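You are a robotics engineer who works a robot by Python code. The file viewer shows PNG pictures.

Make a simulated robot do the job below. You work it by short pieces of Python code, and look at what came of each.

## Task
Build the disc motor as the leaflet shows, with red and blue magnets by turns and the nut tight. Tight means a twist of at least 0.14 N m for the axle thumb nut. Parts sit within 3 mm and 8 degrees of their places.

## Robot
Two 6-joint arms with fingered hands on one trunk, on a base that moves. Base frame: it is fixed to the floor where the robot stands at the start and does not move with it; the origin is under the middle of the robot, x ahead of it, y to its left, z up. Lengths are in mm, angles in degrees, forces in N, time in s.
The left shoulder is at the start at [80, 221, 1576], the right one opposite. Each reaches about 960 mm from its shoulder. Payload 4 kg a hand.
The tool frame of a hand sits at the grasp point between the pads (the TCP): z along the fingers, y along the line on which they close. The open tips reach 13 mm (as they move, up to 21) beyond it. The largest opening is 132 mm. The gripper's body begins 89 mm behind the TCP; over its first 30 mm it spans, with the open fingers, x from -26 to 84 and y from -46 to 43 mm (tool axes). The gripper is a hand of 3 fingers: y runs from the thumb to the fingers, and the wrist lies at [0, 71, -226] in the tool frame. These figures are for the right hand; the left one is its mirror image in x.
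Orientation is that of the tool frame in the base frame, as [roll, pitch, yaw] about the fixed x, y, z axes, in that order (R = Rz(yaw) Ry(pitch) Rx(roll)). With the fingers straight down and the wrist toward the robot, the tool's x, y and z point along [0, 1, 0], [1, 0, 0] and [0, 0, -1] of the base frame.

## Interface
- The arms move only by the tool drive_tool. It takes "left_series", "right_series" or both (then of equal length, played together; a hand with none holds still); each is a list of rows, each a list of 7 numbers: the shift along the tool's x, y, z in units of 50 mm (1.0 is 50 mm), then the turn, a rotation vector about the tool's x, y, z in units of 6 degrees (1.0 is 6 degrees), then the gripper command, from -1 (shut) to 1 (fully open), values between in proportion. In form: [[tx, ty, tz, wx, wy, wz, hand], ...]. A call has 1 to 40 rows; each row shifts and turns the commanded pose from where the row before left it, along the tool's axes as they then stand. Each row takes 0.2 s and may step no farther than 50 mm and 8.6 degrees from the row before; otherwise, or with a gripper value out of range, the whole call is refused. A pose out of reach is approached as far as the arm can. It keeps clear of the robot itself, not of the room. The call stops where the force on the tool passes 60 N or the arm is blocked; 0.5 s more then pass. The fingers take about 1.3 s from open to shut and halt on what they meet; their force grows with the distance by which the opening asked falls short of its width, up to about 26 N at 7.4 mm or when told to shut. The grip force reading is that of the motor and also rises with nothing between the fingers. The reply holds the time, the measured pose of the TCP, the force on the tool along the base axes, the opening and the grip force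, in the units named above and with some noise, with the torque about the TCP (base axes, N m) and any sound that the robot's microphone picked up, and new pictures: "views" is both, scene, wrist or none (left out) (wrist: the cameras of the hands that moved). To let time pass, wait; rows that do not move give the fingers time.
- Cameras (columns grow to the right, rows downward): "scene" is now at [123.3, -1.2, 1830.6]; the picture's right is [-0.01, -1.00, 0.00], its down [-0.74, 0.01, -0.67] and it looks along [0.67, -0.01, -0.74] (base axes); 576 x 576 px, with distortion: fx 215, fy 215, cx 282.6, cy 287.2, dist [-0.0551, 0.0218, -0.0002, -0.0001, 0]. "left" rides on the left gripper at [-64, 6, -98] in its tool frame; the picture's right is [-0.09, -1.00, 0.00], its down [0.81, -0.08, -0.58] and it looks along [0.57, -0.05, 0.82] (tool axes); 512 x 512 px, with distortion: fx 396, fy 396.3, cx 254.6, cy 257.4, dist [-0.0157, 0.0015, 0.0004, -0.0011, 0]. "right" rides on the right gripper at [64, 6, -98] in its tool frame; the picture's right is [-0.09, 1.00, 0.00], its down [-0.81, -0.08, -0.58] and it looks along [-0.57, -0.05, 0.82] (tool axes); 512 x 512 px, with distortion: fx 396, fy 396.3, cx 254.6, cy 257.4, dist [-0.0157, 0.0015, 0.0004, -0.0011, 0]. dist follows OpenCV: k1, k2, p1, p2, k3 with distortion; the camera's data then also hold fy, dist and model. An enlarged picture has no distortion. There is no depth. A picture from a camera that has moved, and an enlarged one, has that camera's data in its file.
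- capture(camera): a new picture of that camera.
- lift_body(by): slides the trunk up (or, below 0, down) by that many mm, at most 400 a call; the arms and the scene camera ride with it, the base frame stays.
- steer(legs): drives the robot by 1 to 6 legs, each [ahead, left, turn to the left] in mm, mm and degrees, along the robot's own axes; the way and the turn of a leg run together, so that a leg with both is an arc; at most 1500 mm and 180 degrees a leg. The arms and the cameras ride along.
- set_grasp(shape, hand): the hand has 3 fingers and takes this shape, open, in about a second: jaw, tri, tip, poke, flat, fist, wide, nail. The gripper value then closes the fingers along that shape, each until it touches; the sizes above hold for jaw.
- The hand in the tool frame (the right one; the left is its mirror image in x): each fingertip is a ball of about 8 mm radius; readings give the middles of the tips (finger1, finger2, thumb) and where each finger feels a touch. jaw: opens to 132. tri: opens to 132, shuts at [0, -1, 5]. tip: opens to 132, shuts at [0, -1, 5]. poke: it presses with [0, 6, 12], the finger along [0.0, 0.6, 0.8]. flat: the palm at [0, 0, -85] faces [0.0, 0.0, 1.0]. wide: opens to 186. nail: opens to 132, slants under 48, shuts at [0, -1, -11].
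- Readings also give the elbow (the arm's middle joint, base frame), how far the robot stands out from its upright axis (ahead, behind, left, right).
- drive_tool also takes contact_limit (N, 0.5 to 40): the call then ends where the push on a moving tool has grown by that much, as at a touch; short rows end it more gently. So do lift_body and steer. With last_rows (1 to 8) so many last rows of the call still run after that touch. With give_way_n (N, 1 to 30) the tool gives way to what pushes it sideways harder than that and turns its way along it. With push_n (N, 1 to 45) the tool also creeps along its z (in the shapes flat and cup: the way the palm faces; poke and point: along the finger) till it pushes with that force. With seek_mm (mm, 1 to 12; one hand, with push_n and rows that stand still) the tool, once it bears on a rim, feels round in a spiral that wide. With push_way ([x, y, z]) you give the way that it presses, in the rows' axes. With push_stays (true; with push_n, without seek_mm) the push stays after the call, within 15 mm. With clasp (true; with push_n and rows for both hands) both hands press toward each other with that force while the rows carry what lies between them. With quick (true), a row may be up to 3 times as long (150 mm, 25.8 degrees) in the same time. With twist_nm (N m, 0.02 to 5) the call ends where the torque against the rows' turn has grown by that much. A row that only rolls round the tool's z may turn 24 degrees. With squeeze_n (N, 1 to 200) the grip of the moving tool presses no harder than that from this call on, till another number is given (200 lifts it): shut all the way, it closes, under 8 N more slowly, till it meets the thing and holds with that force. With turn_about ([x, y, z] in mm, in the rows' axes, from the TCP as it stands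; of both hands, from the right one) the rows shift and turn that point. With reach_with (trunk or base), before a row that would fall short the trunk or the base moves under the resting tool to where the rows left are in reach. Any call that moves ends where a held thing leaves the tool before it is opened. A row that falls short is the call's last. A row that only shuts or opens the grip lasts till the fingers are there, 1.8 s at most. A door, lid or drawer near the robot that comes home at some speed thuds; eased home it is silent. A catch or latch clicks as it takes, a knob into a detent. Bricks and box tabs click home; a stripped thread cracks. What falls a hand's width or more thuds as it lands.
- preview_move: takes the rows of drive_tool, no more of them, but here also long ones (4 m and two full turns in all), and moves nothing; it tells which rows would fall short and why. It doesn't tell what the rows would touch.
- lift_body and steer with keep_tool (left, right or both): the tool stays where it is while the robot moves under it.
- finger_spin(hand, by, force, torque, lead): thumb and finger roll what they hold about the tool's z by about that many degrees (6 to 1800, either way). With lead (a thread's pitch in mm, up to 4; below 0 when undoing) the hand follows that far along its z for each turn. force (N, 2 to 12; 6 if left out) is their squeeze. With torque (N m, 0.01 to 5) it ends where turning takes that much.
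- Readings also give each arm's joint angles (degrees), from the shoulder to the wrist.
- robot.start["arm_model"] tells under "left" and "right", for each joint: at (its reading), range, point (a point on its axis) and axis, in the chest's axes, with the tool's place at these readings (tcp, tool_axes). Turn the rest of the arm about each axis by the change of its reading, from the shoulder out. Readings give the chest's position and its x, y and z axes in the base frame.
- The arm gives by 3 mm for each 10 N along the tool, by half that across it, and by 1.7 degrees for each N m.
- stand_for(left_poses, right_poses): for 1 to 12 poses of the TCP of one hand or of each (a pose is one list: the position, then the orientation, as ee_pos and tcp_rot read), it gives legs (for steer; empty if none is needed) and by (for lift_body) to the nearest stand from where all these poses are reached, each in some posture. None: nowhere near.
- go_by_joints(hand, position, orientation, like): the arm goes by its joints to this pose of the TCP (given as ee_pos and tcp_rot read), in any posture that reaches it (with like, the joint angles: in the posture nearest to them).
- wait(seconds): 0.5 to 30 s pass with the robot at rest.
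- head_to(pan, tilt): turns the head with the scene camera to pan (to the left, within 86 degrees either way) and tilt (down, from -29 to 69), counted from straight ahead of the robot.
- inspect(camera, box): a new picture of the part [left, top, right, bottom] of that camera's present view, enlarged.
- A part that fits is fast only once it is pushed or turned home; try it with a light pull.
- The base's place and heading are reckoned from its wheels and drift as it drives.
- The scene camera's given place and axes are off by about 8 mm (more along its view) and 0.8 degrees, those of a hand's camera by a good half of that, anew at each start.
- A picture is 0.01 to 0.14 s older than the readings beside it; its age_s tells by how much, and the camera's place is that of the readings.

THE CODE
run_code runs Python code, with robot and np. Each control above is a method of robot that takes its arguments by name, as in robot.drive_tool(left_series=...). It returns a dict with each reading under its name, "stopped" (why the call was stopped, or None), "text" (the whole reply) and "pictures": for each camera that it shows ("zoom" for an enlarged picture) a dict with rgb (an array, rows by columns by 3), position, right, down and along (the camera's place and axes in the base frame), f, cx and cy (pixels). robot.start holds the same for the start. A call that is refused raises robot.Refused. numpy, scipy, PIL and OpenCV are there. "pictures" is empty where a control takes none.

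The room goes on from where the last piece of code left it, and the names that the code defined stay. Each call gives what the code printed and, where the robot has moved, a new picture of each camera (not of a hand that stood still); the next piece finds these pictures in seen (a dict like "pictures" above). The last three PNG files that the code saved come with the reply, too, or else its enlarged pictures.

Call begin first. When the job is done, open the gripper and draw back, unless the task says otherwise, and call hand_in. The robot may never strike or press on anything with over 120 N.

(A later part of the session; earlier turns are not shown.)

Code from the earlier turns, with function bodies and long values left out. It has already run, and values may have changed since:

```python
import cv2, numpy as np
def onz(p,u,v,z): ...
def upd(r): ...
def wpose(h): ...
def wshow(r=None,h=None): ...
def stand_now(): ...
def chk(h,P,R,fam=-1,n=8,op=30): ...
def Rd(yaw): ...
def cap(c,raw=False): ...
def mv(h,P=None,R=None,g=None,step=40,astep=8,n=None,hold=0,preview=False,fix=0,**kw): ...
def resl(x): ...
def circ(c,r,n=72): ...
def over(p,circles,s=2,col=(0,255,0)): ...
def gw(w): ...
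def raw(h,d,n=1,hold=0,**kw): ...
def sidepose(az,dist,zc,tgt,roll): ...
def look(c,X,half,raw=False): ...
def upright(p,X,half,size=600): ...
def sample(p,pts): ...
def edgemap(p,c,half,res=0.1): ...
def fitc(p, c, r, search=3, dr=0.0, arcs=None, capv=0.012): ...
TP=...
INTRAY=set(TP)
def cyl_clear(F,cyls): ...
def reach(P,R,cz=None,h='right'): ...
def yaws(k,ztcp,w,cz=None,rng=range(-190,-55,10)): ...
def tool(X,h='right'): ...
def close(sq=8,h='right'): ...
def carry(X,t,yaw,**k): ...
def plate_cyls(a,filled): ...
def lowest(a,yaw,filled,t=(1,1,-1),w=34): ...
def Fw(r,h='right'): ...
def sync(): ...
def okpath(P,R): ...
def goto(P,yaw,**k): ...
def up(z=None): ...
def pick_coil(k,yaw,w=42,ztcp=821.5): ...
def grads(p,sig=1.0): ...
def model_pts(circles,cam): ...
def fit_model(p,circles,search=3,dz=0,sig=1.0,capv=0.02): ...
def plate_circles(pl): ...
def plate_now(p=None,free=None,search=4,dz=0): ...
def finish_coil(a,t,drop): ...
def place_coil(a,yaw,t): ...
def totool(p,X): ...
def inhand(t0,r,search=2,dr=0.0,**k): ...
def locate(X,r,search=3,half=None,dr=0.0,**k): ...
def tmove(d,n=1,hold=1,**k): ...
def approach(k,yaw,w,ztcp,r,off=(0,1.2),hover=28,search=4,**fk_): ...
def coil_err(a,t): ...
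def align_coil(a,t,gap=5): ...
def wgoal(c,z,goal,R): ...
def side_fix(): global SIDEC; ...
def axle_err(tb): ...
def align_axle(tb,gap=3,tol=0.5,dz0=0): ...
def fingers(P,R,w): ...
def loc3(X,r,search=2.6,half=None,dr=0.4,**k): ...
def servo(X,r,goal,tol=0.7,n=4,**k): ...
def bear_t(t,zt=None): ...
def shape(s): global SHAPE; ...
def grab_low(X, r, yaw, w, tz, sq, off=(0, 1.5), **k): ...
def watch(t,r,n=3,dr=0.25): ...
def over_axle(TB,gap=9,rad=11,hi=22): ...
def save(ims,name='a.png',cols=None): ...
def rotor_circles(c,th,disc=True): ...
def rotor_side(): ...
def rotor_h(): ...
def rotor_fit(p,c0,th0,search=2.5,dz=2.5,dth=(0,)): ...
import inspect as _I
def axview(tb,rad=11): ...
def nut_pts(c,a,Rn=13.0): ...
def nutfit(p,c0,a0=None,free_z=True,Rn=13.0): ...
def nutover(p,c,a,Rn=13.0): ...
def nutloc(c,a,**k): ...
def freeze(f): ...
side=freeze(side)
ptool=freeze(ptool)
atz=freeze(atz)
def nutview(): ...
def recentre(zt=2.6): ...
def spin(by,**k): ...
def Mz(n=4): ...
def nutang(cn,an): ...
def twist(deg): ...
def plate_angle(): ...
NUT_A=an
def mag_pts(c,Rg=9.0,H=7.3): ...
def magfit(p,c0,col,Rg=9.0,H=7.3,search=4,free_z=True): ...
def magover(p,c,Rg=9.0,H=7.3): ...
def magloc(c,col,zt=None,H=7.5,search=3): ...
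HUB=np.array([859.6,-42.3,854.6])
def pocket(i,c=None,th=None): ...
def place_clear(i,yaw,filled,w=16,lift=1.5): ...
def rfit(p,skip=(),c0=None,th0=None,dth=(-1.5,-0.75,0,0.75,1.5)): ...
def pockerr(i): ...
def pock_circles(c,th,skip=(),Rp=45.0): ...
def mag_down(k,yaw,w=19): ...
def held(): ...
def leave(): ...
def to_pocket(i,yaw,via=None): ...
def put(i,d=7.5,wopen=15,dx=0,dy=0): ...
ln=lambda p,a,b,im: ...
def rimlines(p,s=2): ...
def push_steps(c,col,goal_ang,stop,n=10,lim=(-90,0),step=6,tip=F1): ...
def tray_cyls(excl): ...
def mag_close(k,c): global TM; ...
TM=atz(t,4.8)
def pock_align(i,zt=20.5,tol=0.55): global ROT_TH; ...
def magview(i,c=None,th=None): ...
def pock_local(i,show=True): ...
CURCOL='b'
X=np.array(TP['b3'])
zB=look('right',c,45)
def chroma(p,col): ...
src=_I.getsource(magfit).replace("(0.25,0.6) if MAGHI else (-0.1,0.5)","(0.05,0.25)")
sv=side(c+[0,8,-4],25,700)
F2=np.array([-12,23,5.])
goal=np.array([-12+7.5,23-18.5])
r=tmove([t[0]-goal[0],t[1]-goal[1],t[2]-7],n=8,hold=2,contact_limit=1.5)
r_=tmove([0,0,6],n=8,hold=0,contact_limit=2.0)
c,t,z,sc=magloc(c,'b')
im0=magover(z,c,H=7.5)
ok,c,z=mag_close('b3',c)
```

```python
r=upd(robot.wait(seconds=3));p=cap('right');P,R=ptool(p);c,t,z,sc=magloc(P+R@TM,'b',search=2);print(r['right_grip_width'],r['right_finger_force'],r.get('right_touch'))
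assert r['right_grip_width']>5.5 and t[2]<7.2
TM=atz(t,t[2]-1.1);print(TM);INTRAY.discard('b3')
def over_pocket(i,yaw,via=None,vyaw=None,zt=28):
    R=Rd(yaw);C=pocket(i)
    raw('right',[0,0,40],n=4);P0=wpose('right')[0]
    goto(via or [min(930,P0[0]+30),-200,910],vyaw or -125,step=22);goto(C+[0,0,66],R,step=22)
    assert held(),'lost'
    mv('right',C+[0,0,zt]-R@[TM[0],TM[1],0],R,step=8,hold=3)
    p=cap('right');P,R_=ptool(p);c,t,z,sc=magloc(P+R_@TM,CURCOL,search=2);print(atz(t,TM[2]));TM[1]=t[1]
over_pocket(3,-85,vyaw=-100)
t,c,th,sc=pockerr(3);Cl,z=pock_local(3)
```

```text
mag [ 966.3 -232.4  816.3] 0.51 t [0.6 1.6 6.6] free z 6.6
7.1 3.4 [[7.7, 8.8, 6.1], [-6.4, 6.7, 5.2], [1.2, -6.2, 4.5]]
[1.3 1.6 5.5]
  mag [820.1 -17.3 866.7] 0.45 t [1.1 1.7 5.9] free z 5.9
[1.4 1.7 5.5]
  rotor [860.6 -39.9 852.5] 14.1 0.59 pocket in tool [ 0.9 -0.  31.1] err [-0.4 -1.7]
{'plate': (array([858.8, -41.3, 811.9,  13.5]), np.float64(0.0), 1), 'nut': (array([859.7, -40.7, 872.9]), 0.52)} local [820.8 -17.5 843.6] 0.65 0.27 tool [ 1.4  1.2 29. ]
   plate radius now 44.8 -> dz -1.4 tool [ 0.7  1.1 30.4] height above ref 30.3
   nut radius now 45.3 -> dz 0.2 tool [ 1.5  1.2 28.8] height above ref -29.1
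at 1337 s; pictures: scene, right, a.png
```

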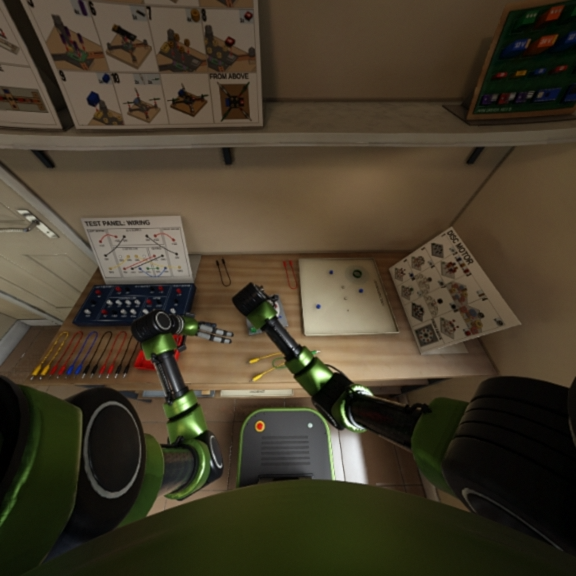

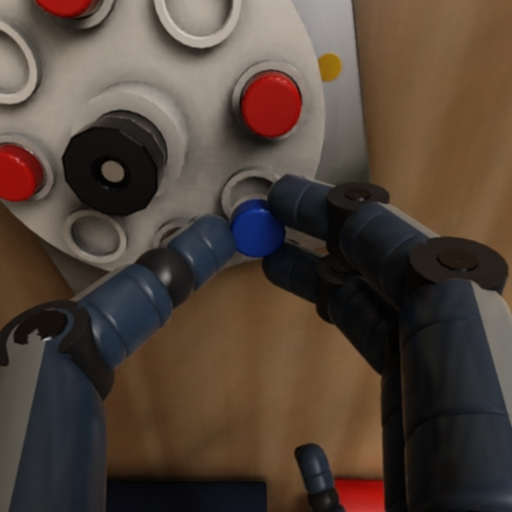

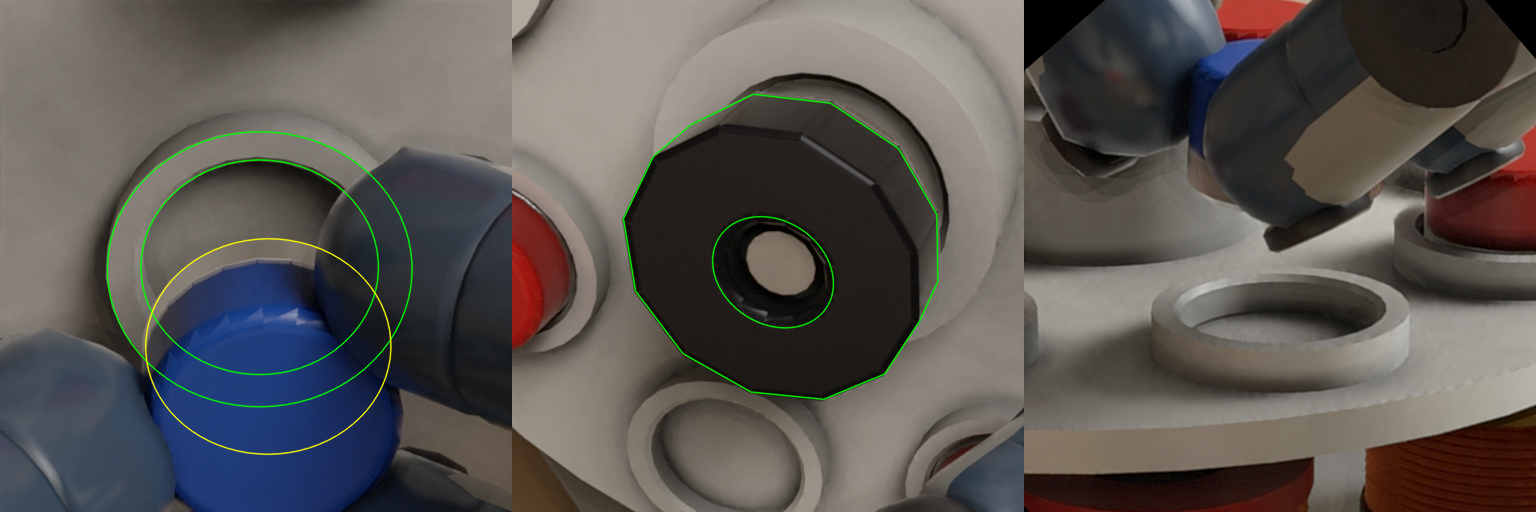

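```python
r=tmove([0.1,-0.5,8],n=5,hold=3,contact_limit=1.5);print(r['stopped']);Cl,z=pock_local(3);print(TM)
```

```text
None
{'nut': (array([859.4, -40.7, 871.9]), 0.52)} local [820.5 -17.9 843.6] 0.58 0.25 tool [ 2.3  3.1 19.5]
   nut radius now 45.1 -> dz -0.3 tool [ 2.2  3.1 19.8] height above ref -28.6
[1.3 1.7 5.5]
at 1339 s; pictures: scene, right, a.png
```

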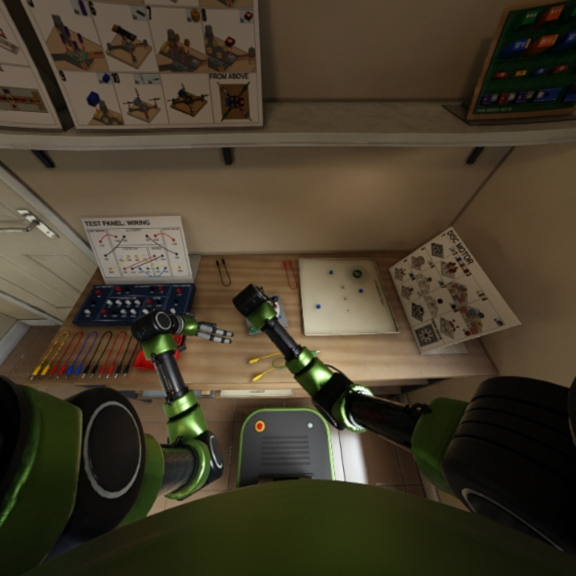

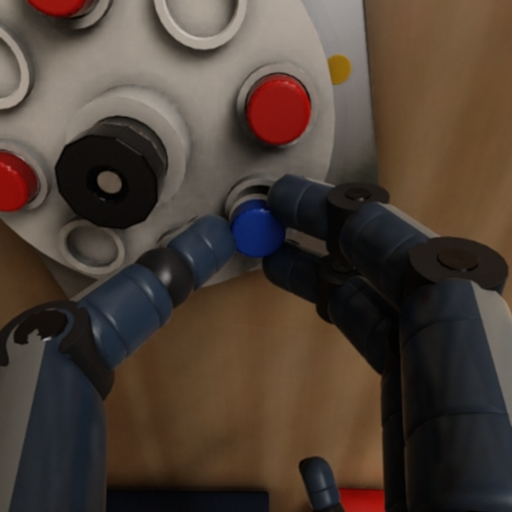

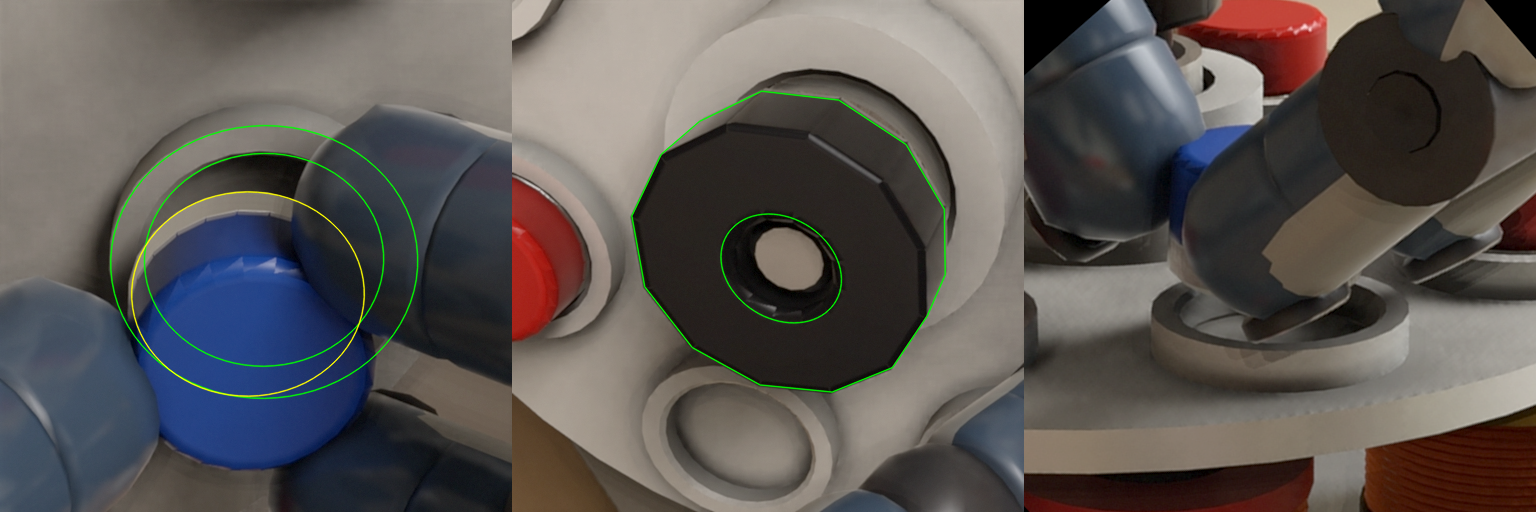

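```python
def pock_t(i):
    NT=np.array([*HUB[:2],873.2]);zn=look('right',NT,22);cn,an,sn=nutfit(zn,NT,NUT_A)
    C=pocket(i);C[2]=cn[2]-28.8 if sn>0.35 and abs(cn[2]-873)<3 else 844.2
    z=look('right',C,20);cs=[(C,12),(C-[0,0,4],12),(C,10.2),(C-[0,0,0.8],9.4)]
    d,sc,med=fit_model(z,[(c_[0],c_[1],'near') for c_ in cs],3.5,0,sig=1.5,capv=0.006);Cl=C+d;t=totool(z,Cl)
    print('  pocket',Cl,round(sc,2),'nut',cn,round(sn,2),'radius',round(np.linalg.norm((Cl-cn)[:2]),1),'tool',t,'err',(t-TM)[:2]);assert sc>0.42
    return t,Cl,z
def align2(i,zt=20.3,tol=0.5,n=6):
    for k in range(n):
        t,Cl,z=pock_t(i);e=t-[TM[0],TM[1],zt]
        if np.hypot(e[0],e[1])<tol and -1.5<e[2]<1.8 or k==n-1: break
        r=tmove([e[0],e[1],e[2] if abs(e[2])>1.0 else 0],n=1+int(abs(e[2])/2),hold=3,**({'contact_limit':1.5} if e[2]>1 else {}))
        if r['stopped']: print('STOP',r.get('right_touch'));break
    P,R=ptool(z);sv=side(Cl+[0,0,6],24,700)
    save([over(z,[(Cl,12),(Cl-[0,0,.8],9.4),(P+R@(TM+[0,0,11.5]),9,(255,255,0))],1),over(sv,[],1)]);return t
t=align2(3)
```

```text
pocket [820.5 -17.6 843.1] 0.58 nut [859.4 -40.7 871.9] 0.52 radius 45.2 tool [ 2.1  3.  20. ] err [0.8 1.3]
  pocket [820.8 -18.2 842.8] 0.55 nut [859.6 -41.4 871.6] 0.53 radius 45.2 tool [ 0.8  2.6 20.3] err [-0.5  1. ]
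  pocket [822.6 -18.7 843.8] 0.55 nut [861.5 -41.8 872.6] 0.53 radius 45.2 tool [ 0.8  1.6 20.5] err [-0.5 -0.1]
  pocket [822.3 -18.3 843.4] 0.56 nut [861.1 -41.4 872.2] 0.53 radius 45.1 tool [ 1.6  1.5 20.6] err [ 0.3 -0.1]
at 1342 s; pictures: scene, a.png
```

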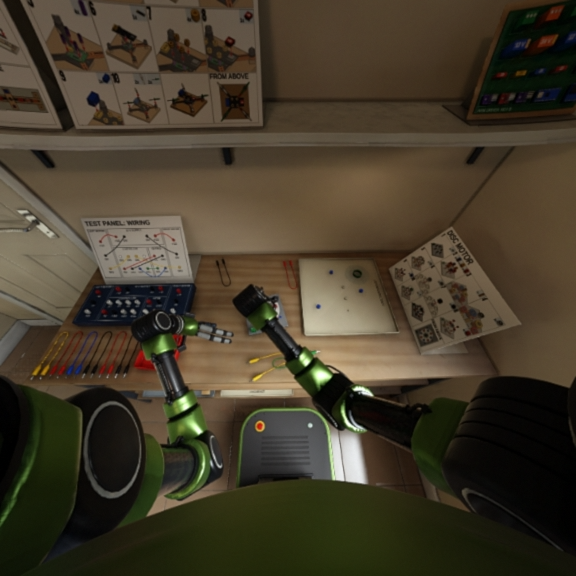

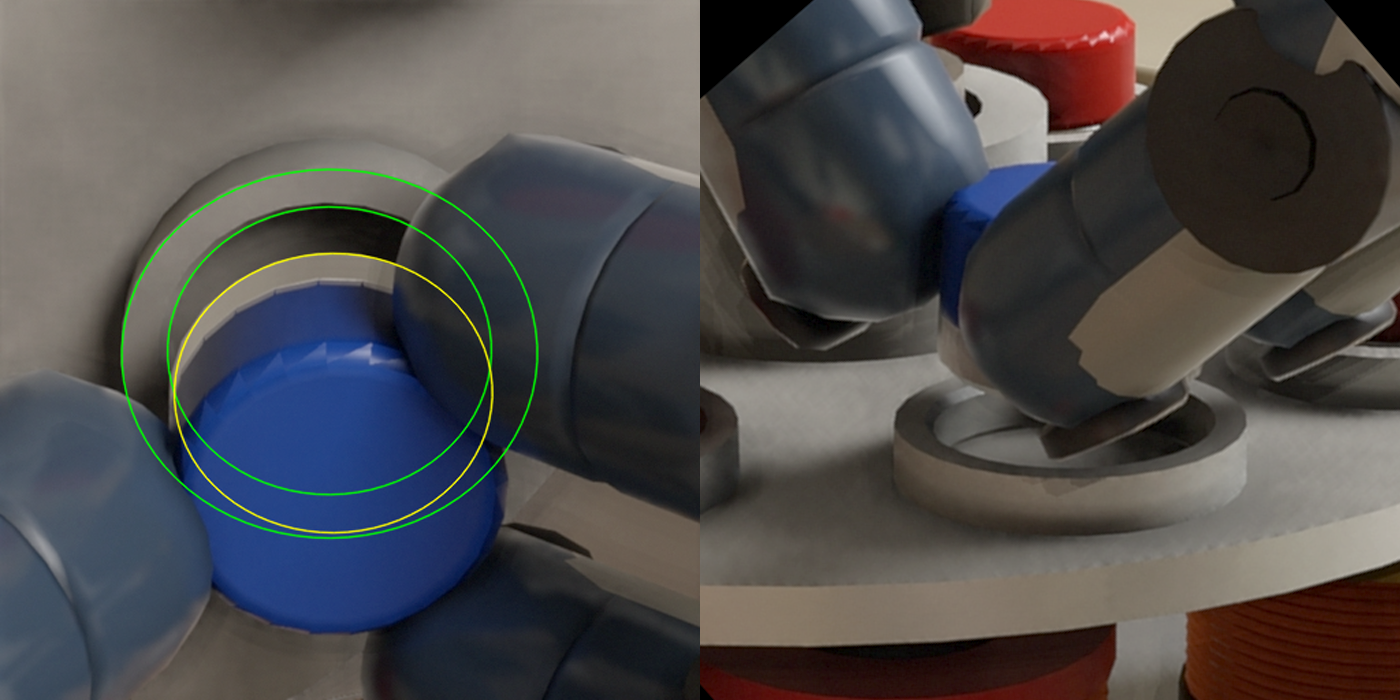

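```python
put(3,d=6.3,wopen=14)
```

```text
put False [ 0.5 -0.3  0. ] 6.7 [[8.4, 8.7, 6.2], [-6.1, 7.6, 5.2], [1.0, -7.1, 4.5]]
 open 12.0 None None [0.2 0.1 0.2]
at 1347 s; pictures: scene, right, a.png
```

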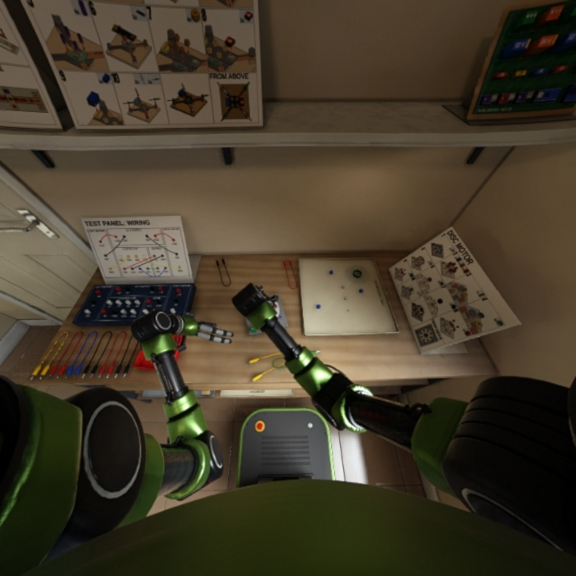

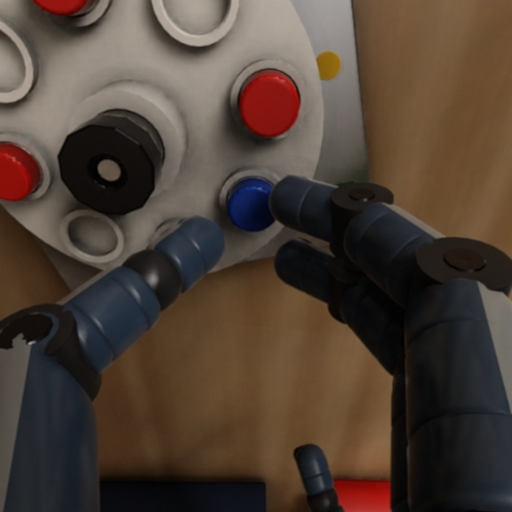

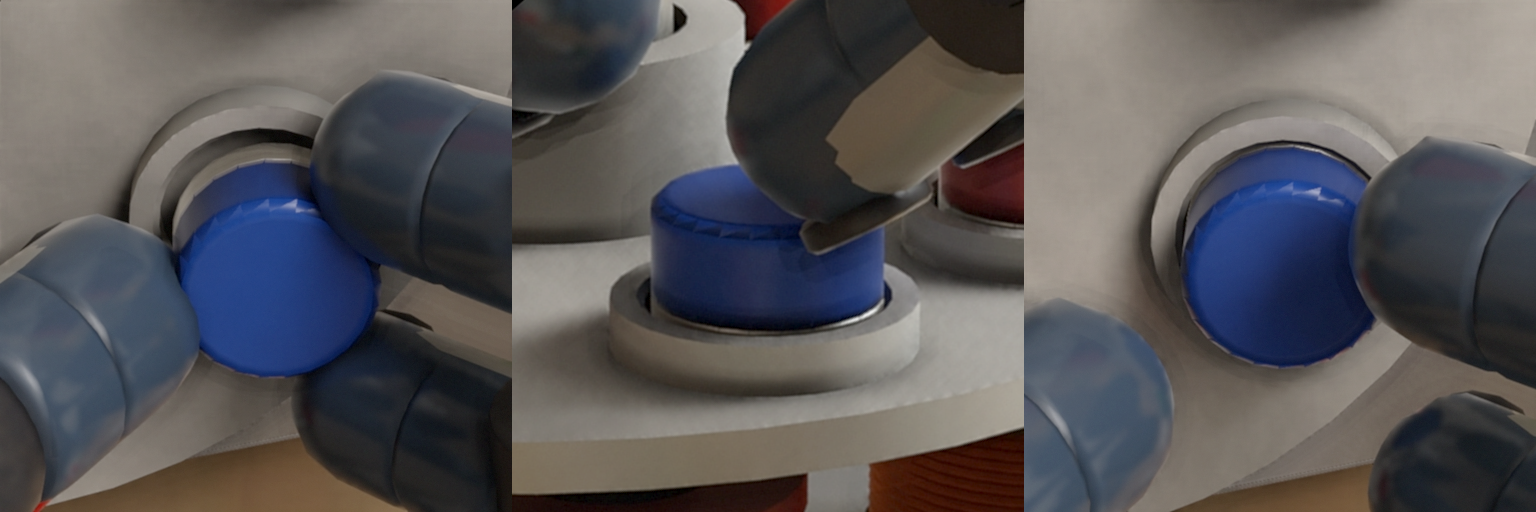

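```python
raw('right',[0,0,55],n=3)
for k in('b1','b2','b4'):
    o=[]
    for yaw in range(-190,70,10):
        P=np.array([*TP[k][:2],818]);q=reach(P,Rd(yaw));q2=reach(P+[0,0,70],Rd(yaw))
        if q is None or q2 is None: continue
        o.append((yaw,int(q[3]),int(q[5]),int(q[6]),cyl_clear(fingers(P,Rd(yaw),20),tray_cyls(k))[0]))
    print(k,o)
```

```text
b1 [(-150, 25, -63, -101, 36.4), (-140, 35, -61, -113, 40.0), (-130, 41, -57, -125, 43.8), (-120, 45, -53, -138, 47.2), (-110, 47, -50, -152, 45.0), (-100, 49, -48, -166, 43.5), (-80, 48, -49, 163, 38.5), (-70, 47, -51, 149, 34.1), (-60, 44, -54, 136, 28.8), (-50, 40, -57, 123, 24.5), (-40, 33, -61, 111, 21.4), (-30, 22, -64, 98, 19.7)]
b2 [(-190, 58, -94, -88, 17.7), (-180, 63, -89, -97, 21.0), (-170, 66, -83, -105, 24.4), (-160, 70, -78, -115, 24.8), (-150, 73, -73, -124, 21.8), (-140, 75, -68, -135, 19.0), (-130, 77, -64, -146, 16.5), (-120, 78, -61, -158, 14.4), (-90, 79, -61, 163, 11.9), (-80, 77, -63, 151, 12.4), (-70, 76, -67, 139, 13.6), (-60, 74, -71, 129, 15.4), (-50, 71, -76, 119, 17.7), (-40, 68, -81, 109, 20.3), (-30, 64, -86, 100, 23.2), (-20, 60, -92, 92, 26.4), (-10, 56, -97, 83, 22.8), (0, 51, -101, 74, 19.3)]
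b4 [(-170, 82, -102, -92, 18.3), (-160, 84, -96, -100, 18.1), (-150, 87, -90, -108, 18.9), (-140, 90, -85, -116, 20.9), (-130, 92, -79, -125, 24.1), (-120, 94, -74, -135, 28.2), (-110, 95, -70, -146, 33.3), (-100, 96, -67, -157, 39.1), (-70, 97, -65, 165, 48.4), (-60, 96, -68, 153, 43.6), (-50, 95, -71, 142, 39.4), (-40, 93, -76, 132, 35.7), (-30, 91, -81, 122, 32.8), (-20, 89, -87, 114, 30.7), (-10, 86, -92, 105, 29.4), (0, 84, -98, 97, 29.0), (10, 81, -104, 89, 29.4)]
at 1348 s; pictures: scene, right
```

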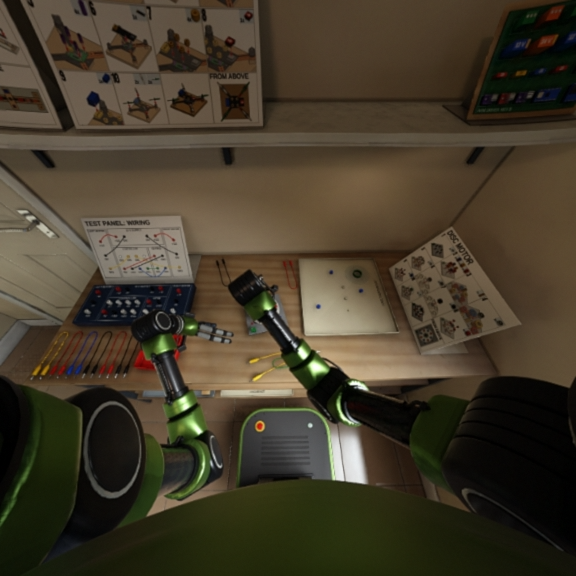

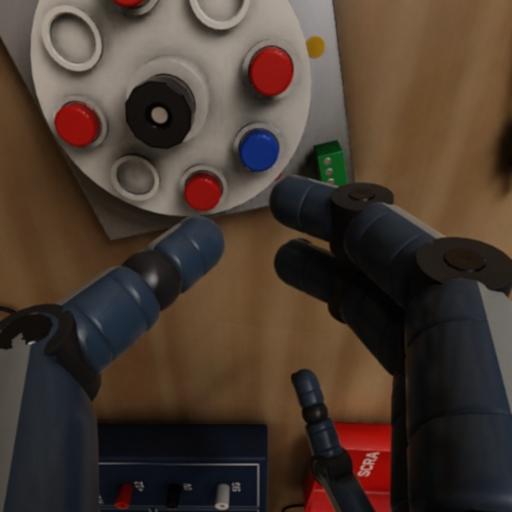

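```python
goto([900,-230,915],-115)
def mag_pick(k,yaw,w=21):
    c,t,z=mag_down(k,yaw,w=w);im0=magover(z,c,H=7.5);save([im0])
    assert abs(t[2]-5.9)<1.1 and np.hypot(t[0],t[1]-2)<1.5
    ok,c,z=mag_close(k,c);save([im0,magover(z,c,H=7.5)]);return ok
ok=mag_pick('b2',-140)
```

```text
mag [ 961.8 -469.9  812.1] 0.87 t [-2.  -0.  31.9] free z 31.9
  mag [ 964.5 -470.7  811.7] 0.8 t [ 0.5  1.2 17.7] free z 17.7
  mag [ 963.1 -469.6  812.1] 0.79 t [0.1 3.7 7.1] free z 7.1
floor True None
  mag [ 963.5 -470.2  812. ] 0.8 t [2.1 1.1 6. ] free z 6.0
  mag [ 963.2 -470.4  812.9] 0.8 t [-0.   1.2  6.3] free z 6.3
closed None 10.9 3.2 [[9.3, 9.2, 8.4], [-6.1, 6.8, 4.2], [0.7, -8.5, 4.9]]
  mag [ 965.7 -471.8  817.2] 0.49 t [-0.5 -0.1  6. ] free z 6.0
  w 10.8 3.1 [[7.6, 8.1, 4.7], [-6.3, 7.0, 5.1], [0.8, -8.0, 5.0]]
  mag [ 965.8 -471.7  817. ] 0.49 t [-0.6 -0.1  6.2] free z 6.2
  w 10.8 3.1 [[6.9, 8.2, 5.0], [-6.1, 6.7, 5.6], [1.1, -8.3, 4.0]]
TM [-0.2 -0.1  5.6] True
at 1365 s; pictures: scene, right, a.png
```

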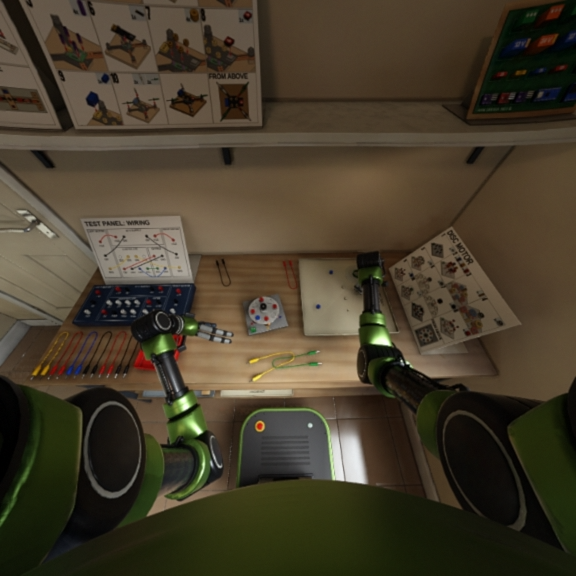

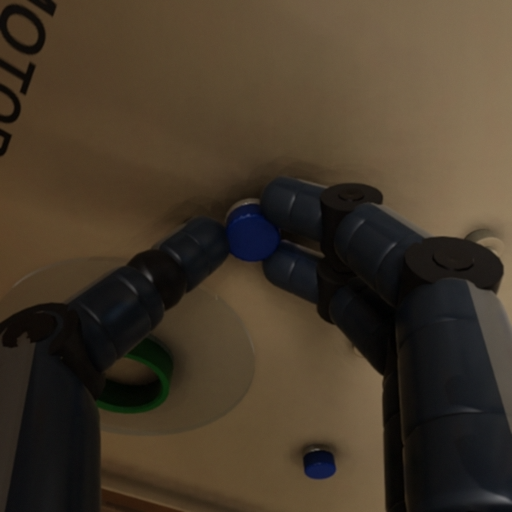

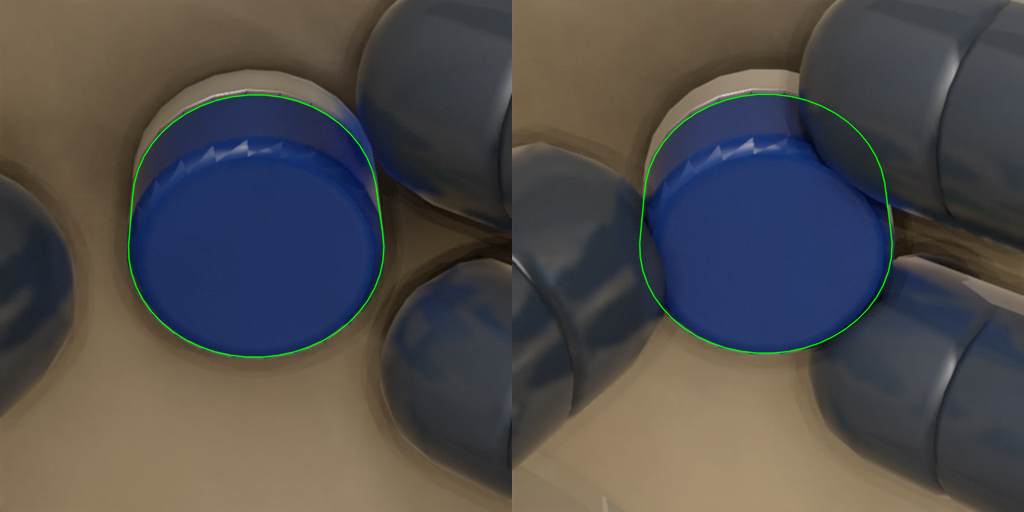

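```python
TM=atz(TM,5.0);print(TM);INTRAY.discard('b2')
over_pocket(5,-73,via=[900,-220,912],vyaw=-110);wshow()
t=align2(5)
```

```text
[ 0.2 -0.1  5. ]
  mag [835.1 -80.8 864.1] 0.5 t [-0.5 -0.1  6. ] free z 6.0
[ 0.1 -0.1  5. ]

 left P [743.4 106.2 898.3] rpy [138.3 -29.6 -20.6] F [-0.5  0.6 -0.4] M [-0.02, -0.04, -0.04] w 130.6 gf 0.1 q [26, -9, 0, 123, 22, -93, -131]
 right P [835.2 -82.  871.2] rpy [-180.     0.2  -73.1] F [-0.7 -0.2 -0.1] M [0.03, 0.02, -0.04] w 10.8 gf 2.8 q [-33, 11, 0, 102, -10, -74, -165]
  pocket [836.8 -79.5 844.2] 0.55 nut [860.1 -40.7 871.7] 0.29 radius 45.2 tool [-1.2 -2.1 25.9] err [-1.4 -2. ]
  pocket [835.6 -80.3 844.2] 0.51 nut [859.2 -41.8 872.5] 0.32 radius 45.1 tool [-1.1  0.9 22.3] err [-1.3  1. ]
  pocket [834.9 -80.6 844.2] 0.54 nut [858.7 -42.4 872.8] 0.32 radius 45.0 tool [-0.3  0.1 19.8] err [-0.5  0.3]
  pocket [835.9 -80.8 844.2] 0.57 nut [859.8 -42.4 873. ] 0.31 radius 45.3 tool [ 0.3  0.4 20.4] err [0.1 0.5]
  pocket [835.  -79.9 844.2] 0.58 nut [858.9 -41.3 872.8] 0.3 radius 45.3 tool [ 1.2 -0.6 19.9] err [ 1.  -0.4]
  pocket [836.  -80.  844.2] 0.58 nut [859.8 -41.8 873. ] 0.3 radius 45.0 tool [ 0.5 -0.3 19.9] err [ 0.3 -0.1]
at 1378 s; pictures: scene, right, a.png
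```

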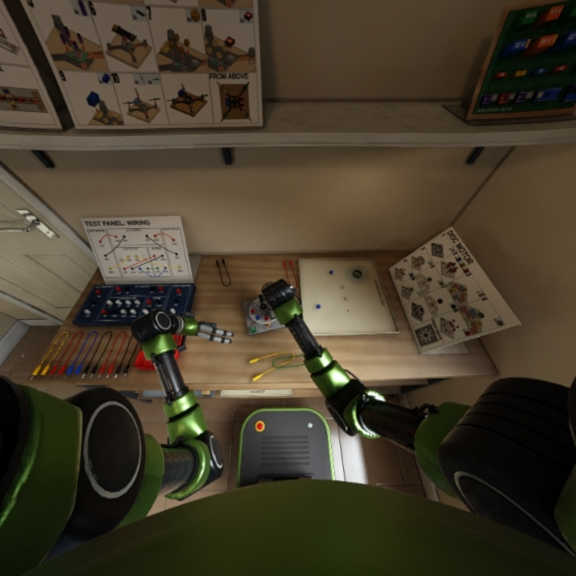

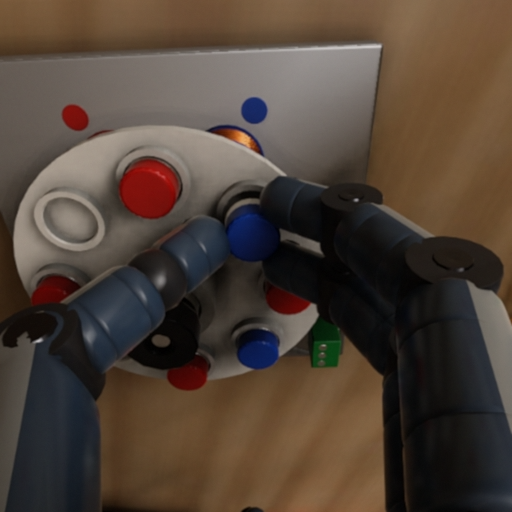

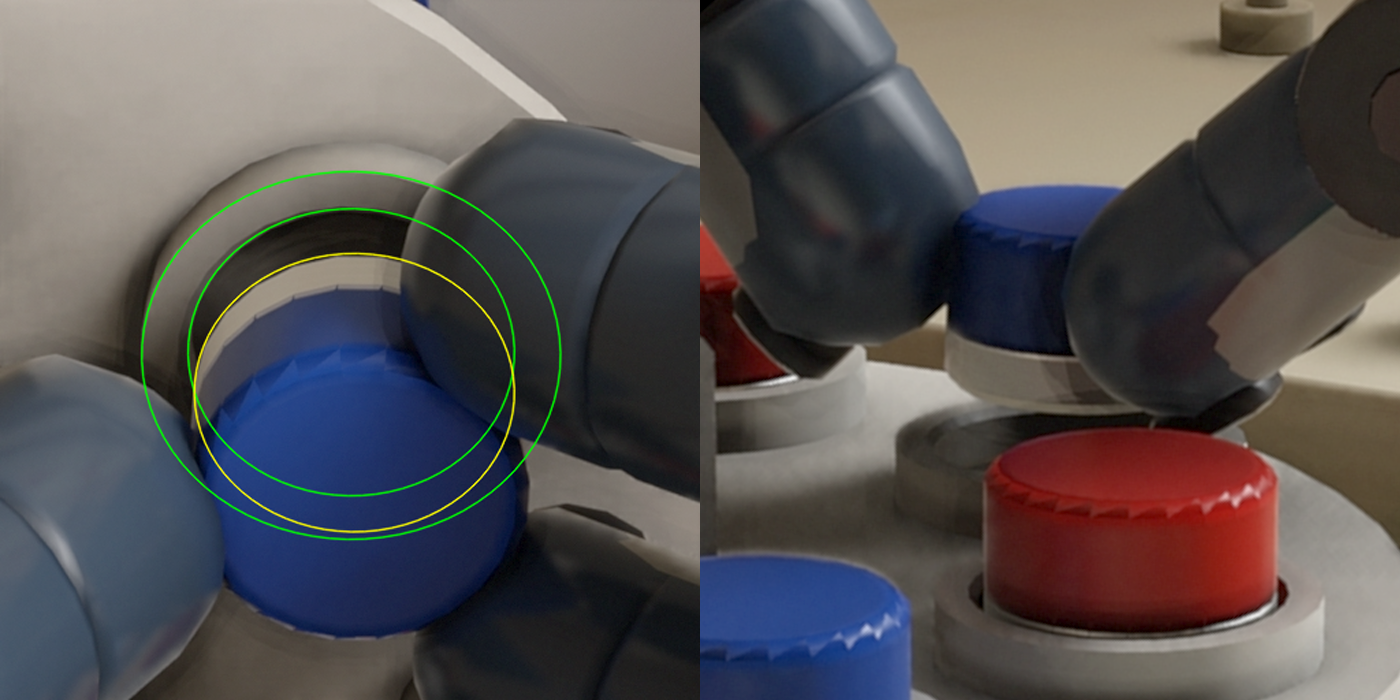

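```python
put(5,d=5.8,wopen=16,dx=0.2,dy=-0.2)
```

```text
put False [0.4 0.1 0.4] 10.8 [[6.5, 8.1, 5.0], [-6.2, 6.9, 7.7], [1.0, -7.3, 3.7]]
 open 14.2 None None [0.1 0.6 0.5]
at 1383 s; pictures: scene, right, a.png
```

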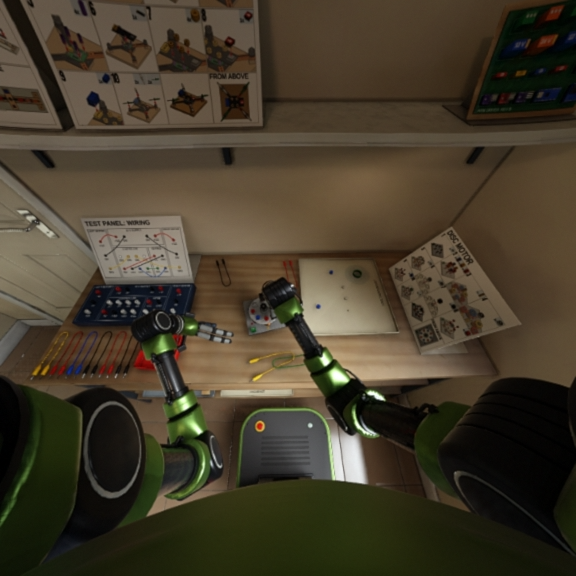

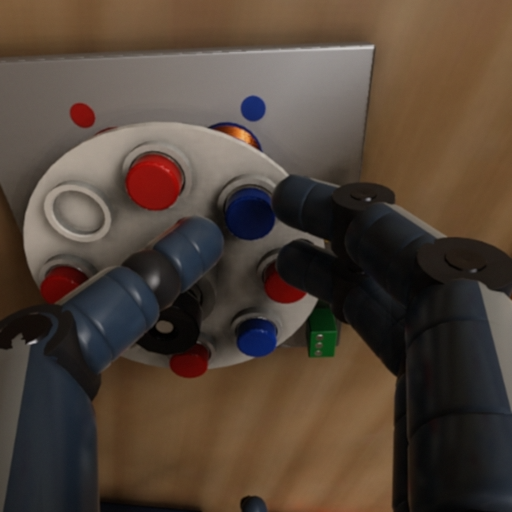

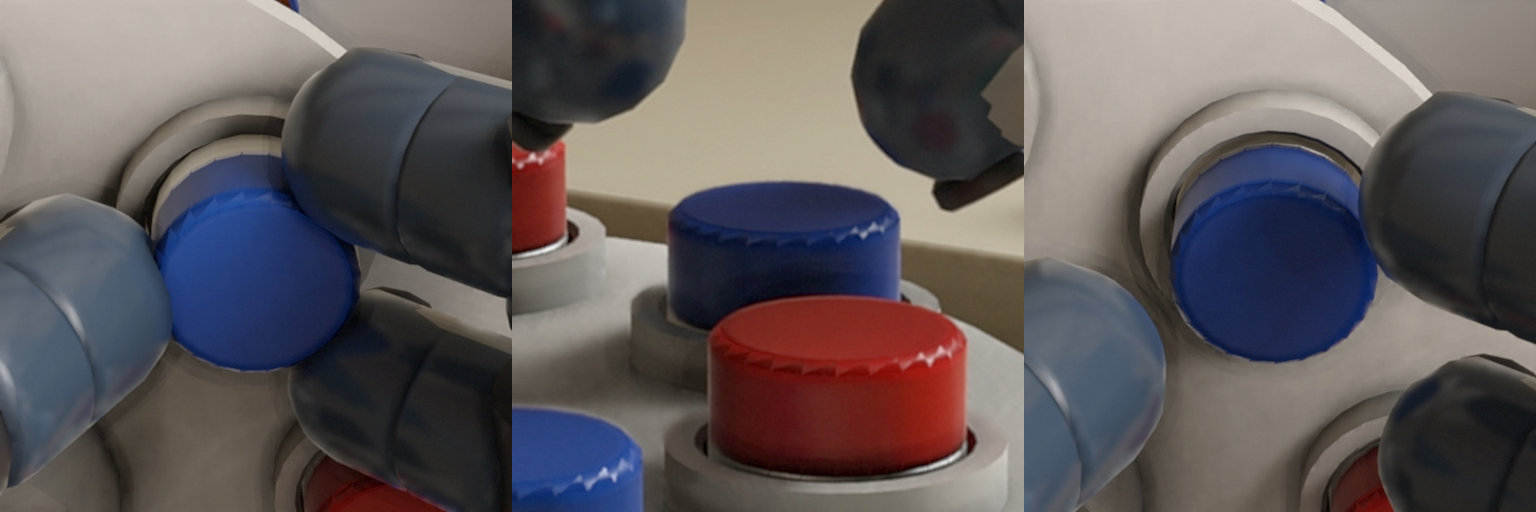

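```python
raw('right',[0,0,55],n=3);goto([900,-220,915],-110);goto([1000,-320,895],-125)
ok=mag_pick('b1',-125)
for cz in(1390,1400,1410,1420):
    print(cz,[None if reach(pocket(1)+[0,0,h],Rd(-169),cz) is None else reach(pocket(1)+[0,0,h],Rd(-169),cz).round().astype(int).tolist() for h in(14,66)])
```

```text
mag [1073.4 -350.5  811.4] 0.84 t [-0.9 -0.9 29.6] free z 29.6
  mag [1073.6 -351.3  811.6] 0.75 t [ 0.6  1.8 19.9] free z 19.9
  mag [1073.3 -354.   812.4] 0.75 t [2.2 2.8 8.9] free z 8.9
floor True [[14.2, 17.1, 14.2], None, None]
  mag [1073.3 -352.1  811.9] 0.75 t [-1.8  1.8  6.3] free z 6.3
  mag [1073.2 -352.8  812.6] 0.75 t [0.  2.1 6.2] free z 6.2
closed None 9.2 3.8 [[9.4, 9.6, 6.8], [-6.0, 8.3, 4.6], [1.1, -6.1, 3.8]]
  mag [1072.1 -351.8  817.5] 0.46 t [0.2 1.2 6. ] free z 6.0
  w 8.8 2.8 [[7.4, 9.1, 5.9], [-6.1, 8.4, 4.6], [1.5, -6.2, 3.7]]
  mag [1072.1 -351.8  817.5] 0.47 t [0.2 1.2 6. ] free z 6.0
  w 8.8 3.4 [[8.4, 8.9, 6.7], [-6.0, 7.8, 5.1], [0.9, -6.0, 3.7]]
TM [0.6 1.2 5.4] True
1390 [[-41, 43, 0, 43, -35, -105, -64], [-41, 42, 0, 54, -37, -113, -70]]
1400 [[-41, 44, 0, 40, -35, -104, -63], [-41, 42, 0, 52, -37, -112, -69]]
1410 [[-41, 45, 0, 37, -35, -102, -61], [-41, 42, 0, 50, -37, -110, -68]]
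1420 [[-41, 46, 0, 33, -34, -99, -60], [-41, 42, 0, 48, -36, -109, -67]]
at 1402 s; pictures: scene, right, a.png
```

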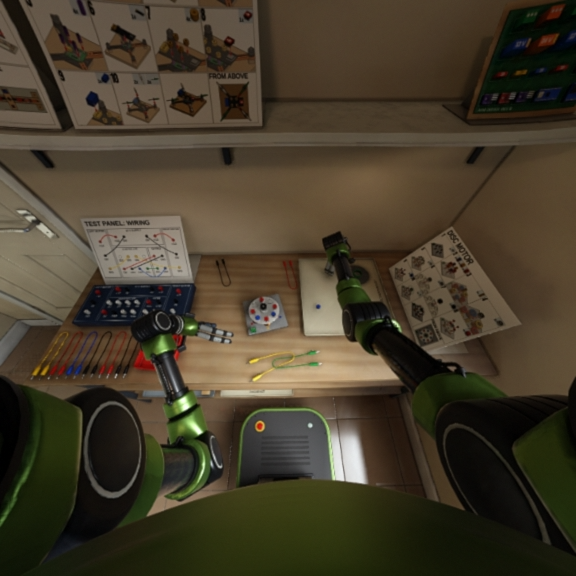

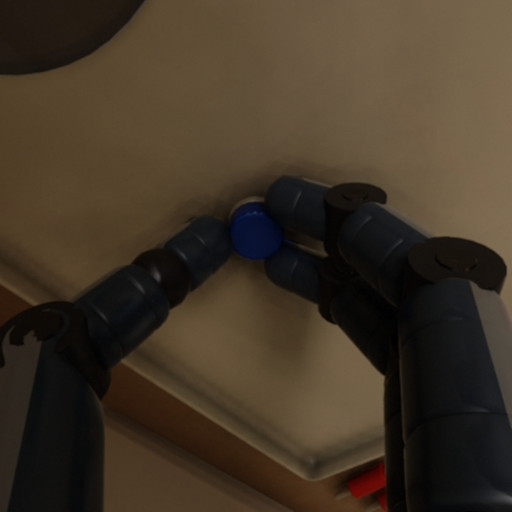

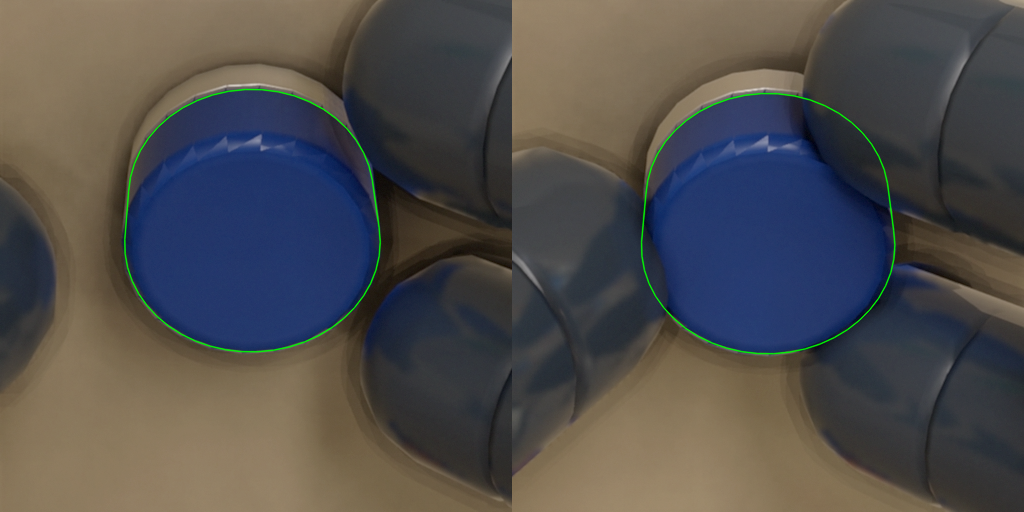

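```python
TM=atz(TM,4.9);print(TM);INTRAY.discard('b1')
raw('right',[0,0,35],n=4);goto([940,-280,865],-135,step=20)
r=upd(robot.lift_body(by=50,keep_tool='left'));print(r['stopped'],stand_now());sync();wshow();assert held()
R=Rd(-170);C=pocket(1)
print(chk('right',C+[0,0,62],R))
goto(C+[0,0,62],R,step=20);assert held()
mv('right',C+[0,0,28]-R@[TM[0],TM[1],0],R,step=8,hold=3)
p=cap('right');P,R_=ptool(p);c,t,z,sc=magloc(P+R_@TM,CURCOL,search=2);print(atz(t,TM[2]));TM[1]=t[1];wshow()
t=align2(1)
```

```text
[0.9 1.3 4.9]
None (318.1650484527825, -119.94582920234693, -0.30000000000000426, 1409.0)

 left P [743.7 106.1 897.9] rpy [138.4 -29.6 -20.7] F [-0.4  0.3 -0.5] M [-0.01, -0.03, 0.02] w 130.6 gf 0.0 q [26, -11, 0, 116, 22, -85, -135]
 right P [ 940.8 -281.5  914.3] rpy [-180.    -0.1 -135.1] F [-0.4 -1.  -0.8] M [0.01, -0.02, -0.02] w 8.8 gf 3.3 q [-13, 20, 0, 88, -33, -85, -126]
[[85, -36, -89, -119], [83, -38, -93, -112], [79, -40, -97, -105], [75, -41, -101, -98], [71, -41, -104, -91], [65, -40, -107, -83], [58, -39, -109, -75], [49, -36, -110, -67]]
  mag [881.9  -3.7 864.4] 0.52 t [0.5 1.3 5.6] free z 5.6
[0.9 1.3 4.9]

 left P [744.6 106.2 898.1] rpy [138.3 -29.6 -20.6] F [0.2 0.7 0.9] M [-0.03, 0.01, -0.05] w 130.6 gf 0.1 q [26, -11, 0, 116, 22, -85, -135]
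 right P [883.1  -3.9 870.1] rpy [ 179.8    0.2 -170. ] F [ 0.  -0.8 -0.8] M [-0.01, 0.03, 0.01] w 8.8 gf 3.0 q [-41, 42, 0, 44, -35, -106, -63]
  pocket [882.5  -4.8 843.8] 0.53 nut [859.  -43.4 872.6] 0.48 radius 45.2 tool [ 0.1  0.1 26.2] err [-0.7 -1.3]
  pocket [882.3  -3.8 843.1] 0.51 nut [858.9 -42.4 871.9] 0.48 radius 45.1 tool [ 0.1  1.3 21.1] err [-0.8  0. ]
  pocket [883.6  -5.2 843.3] 0.49 nut [860.1 -43.8 872.1] 0.48 radius 45.2 tool [ 1.2  1.5 21.2] err [0.3 0.2]
at 1416 s; pictures: scene, right, a.png
```

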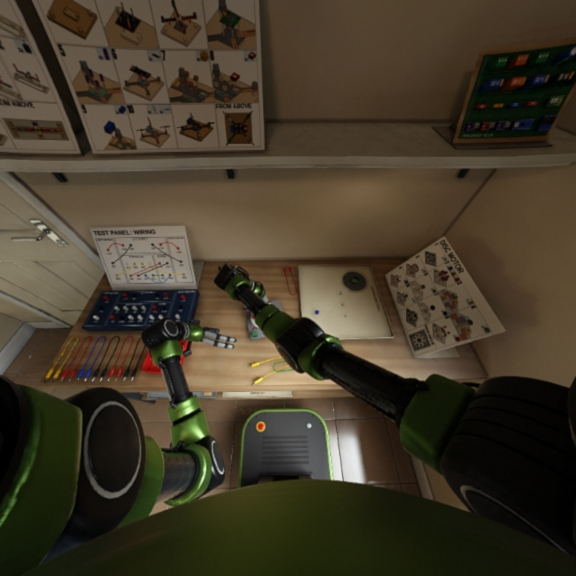

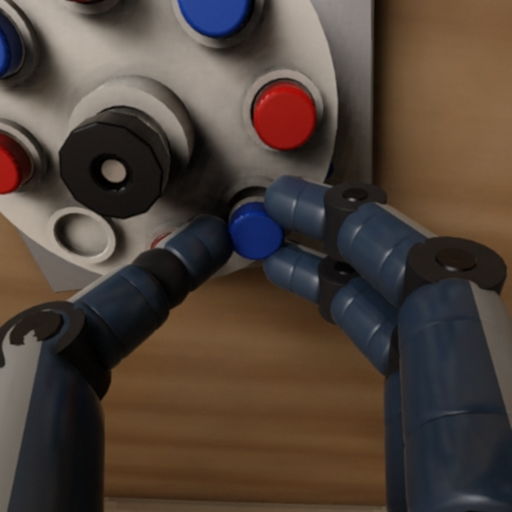

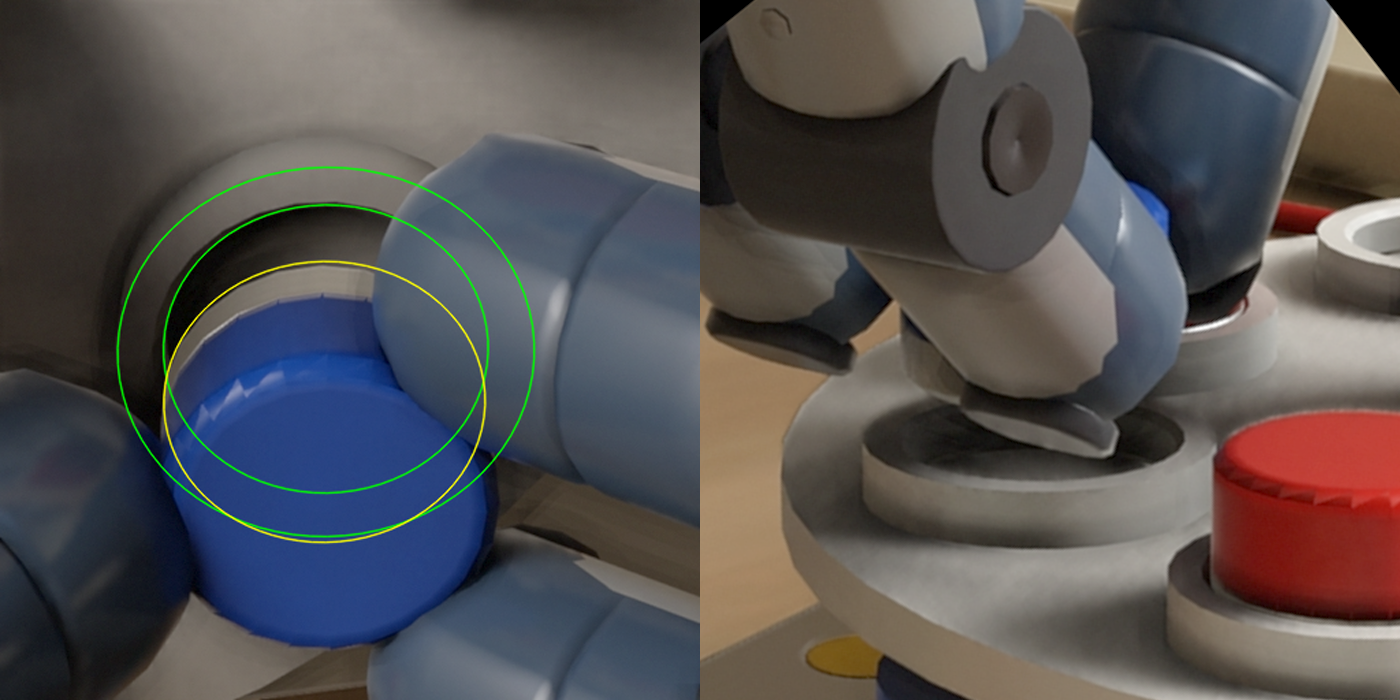

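```python
put(1,d=7,wopen=15,dx=0.1,dy=0.1)
```

```text
put False [-0.4 -1.3  0.5] 8.8 [[8.0, 8.8, 6.3], [-6.2, 8.0, 5.2], [0.6, -6.7, 4.2]]
 open 14.2 None None [-0.2 -0.2  0. ]
at 1420 s; pictures: scene, right, a.png
```

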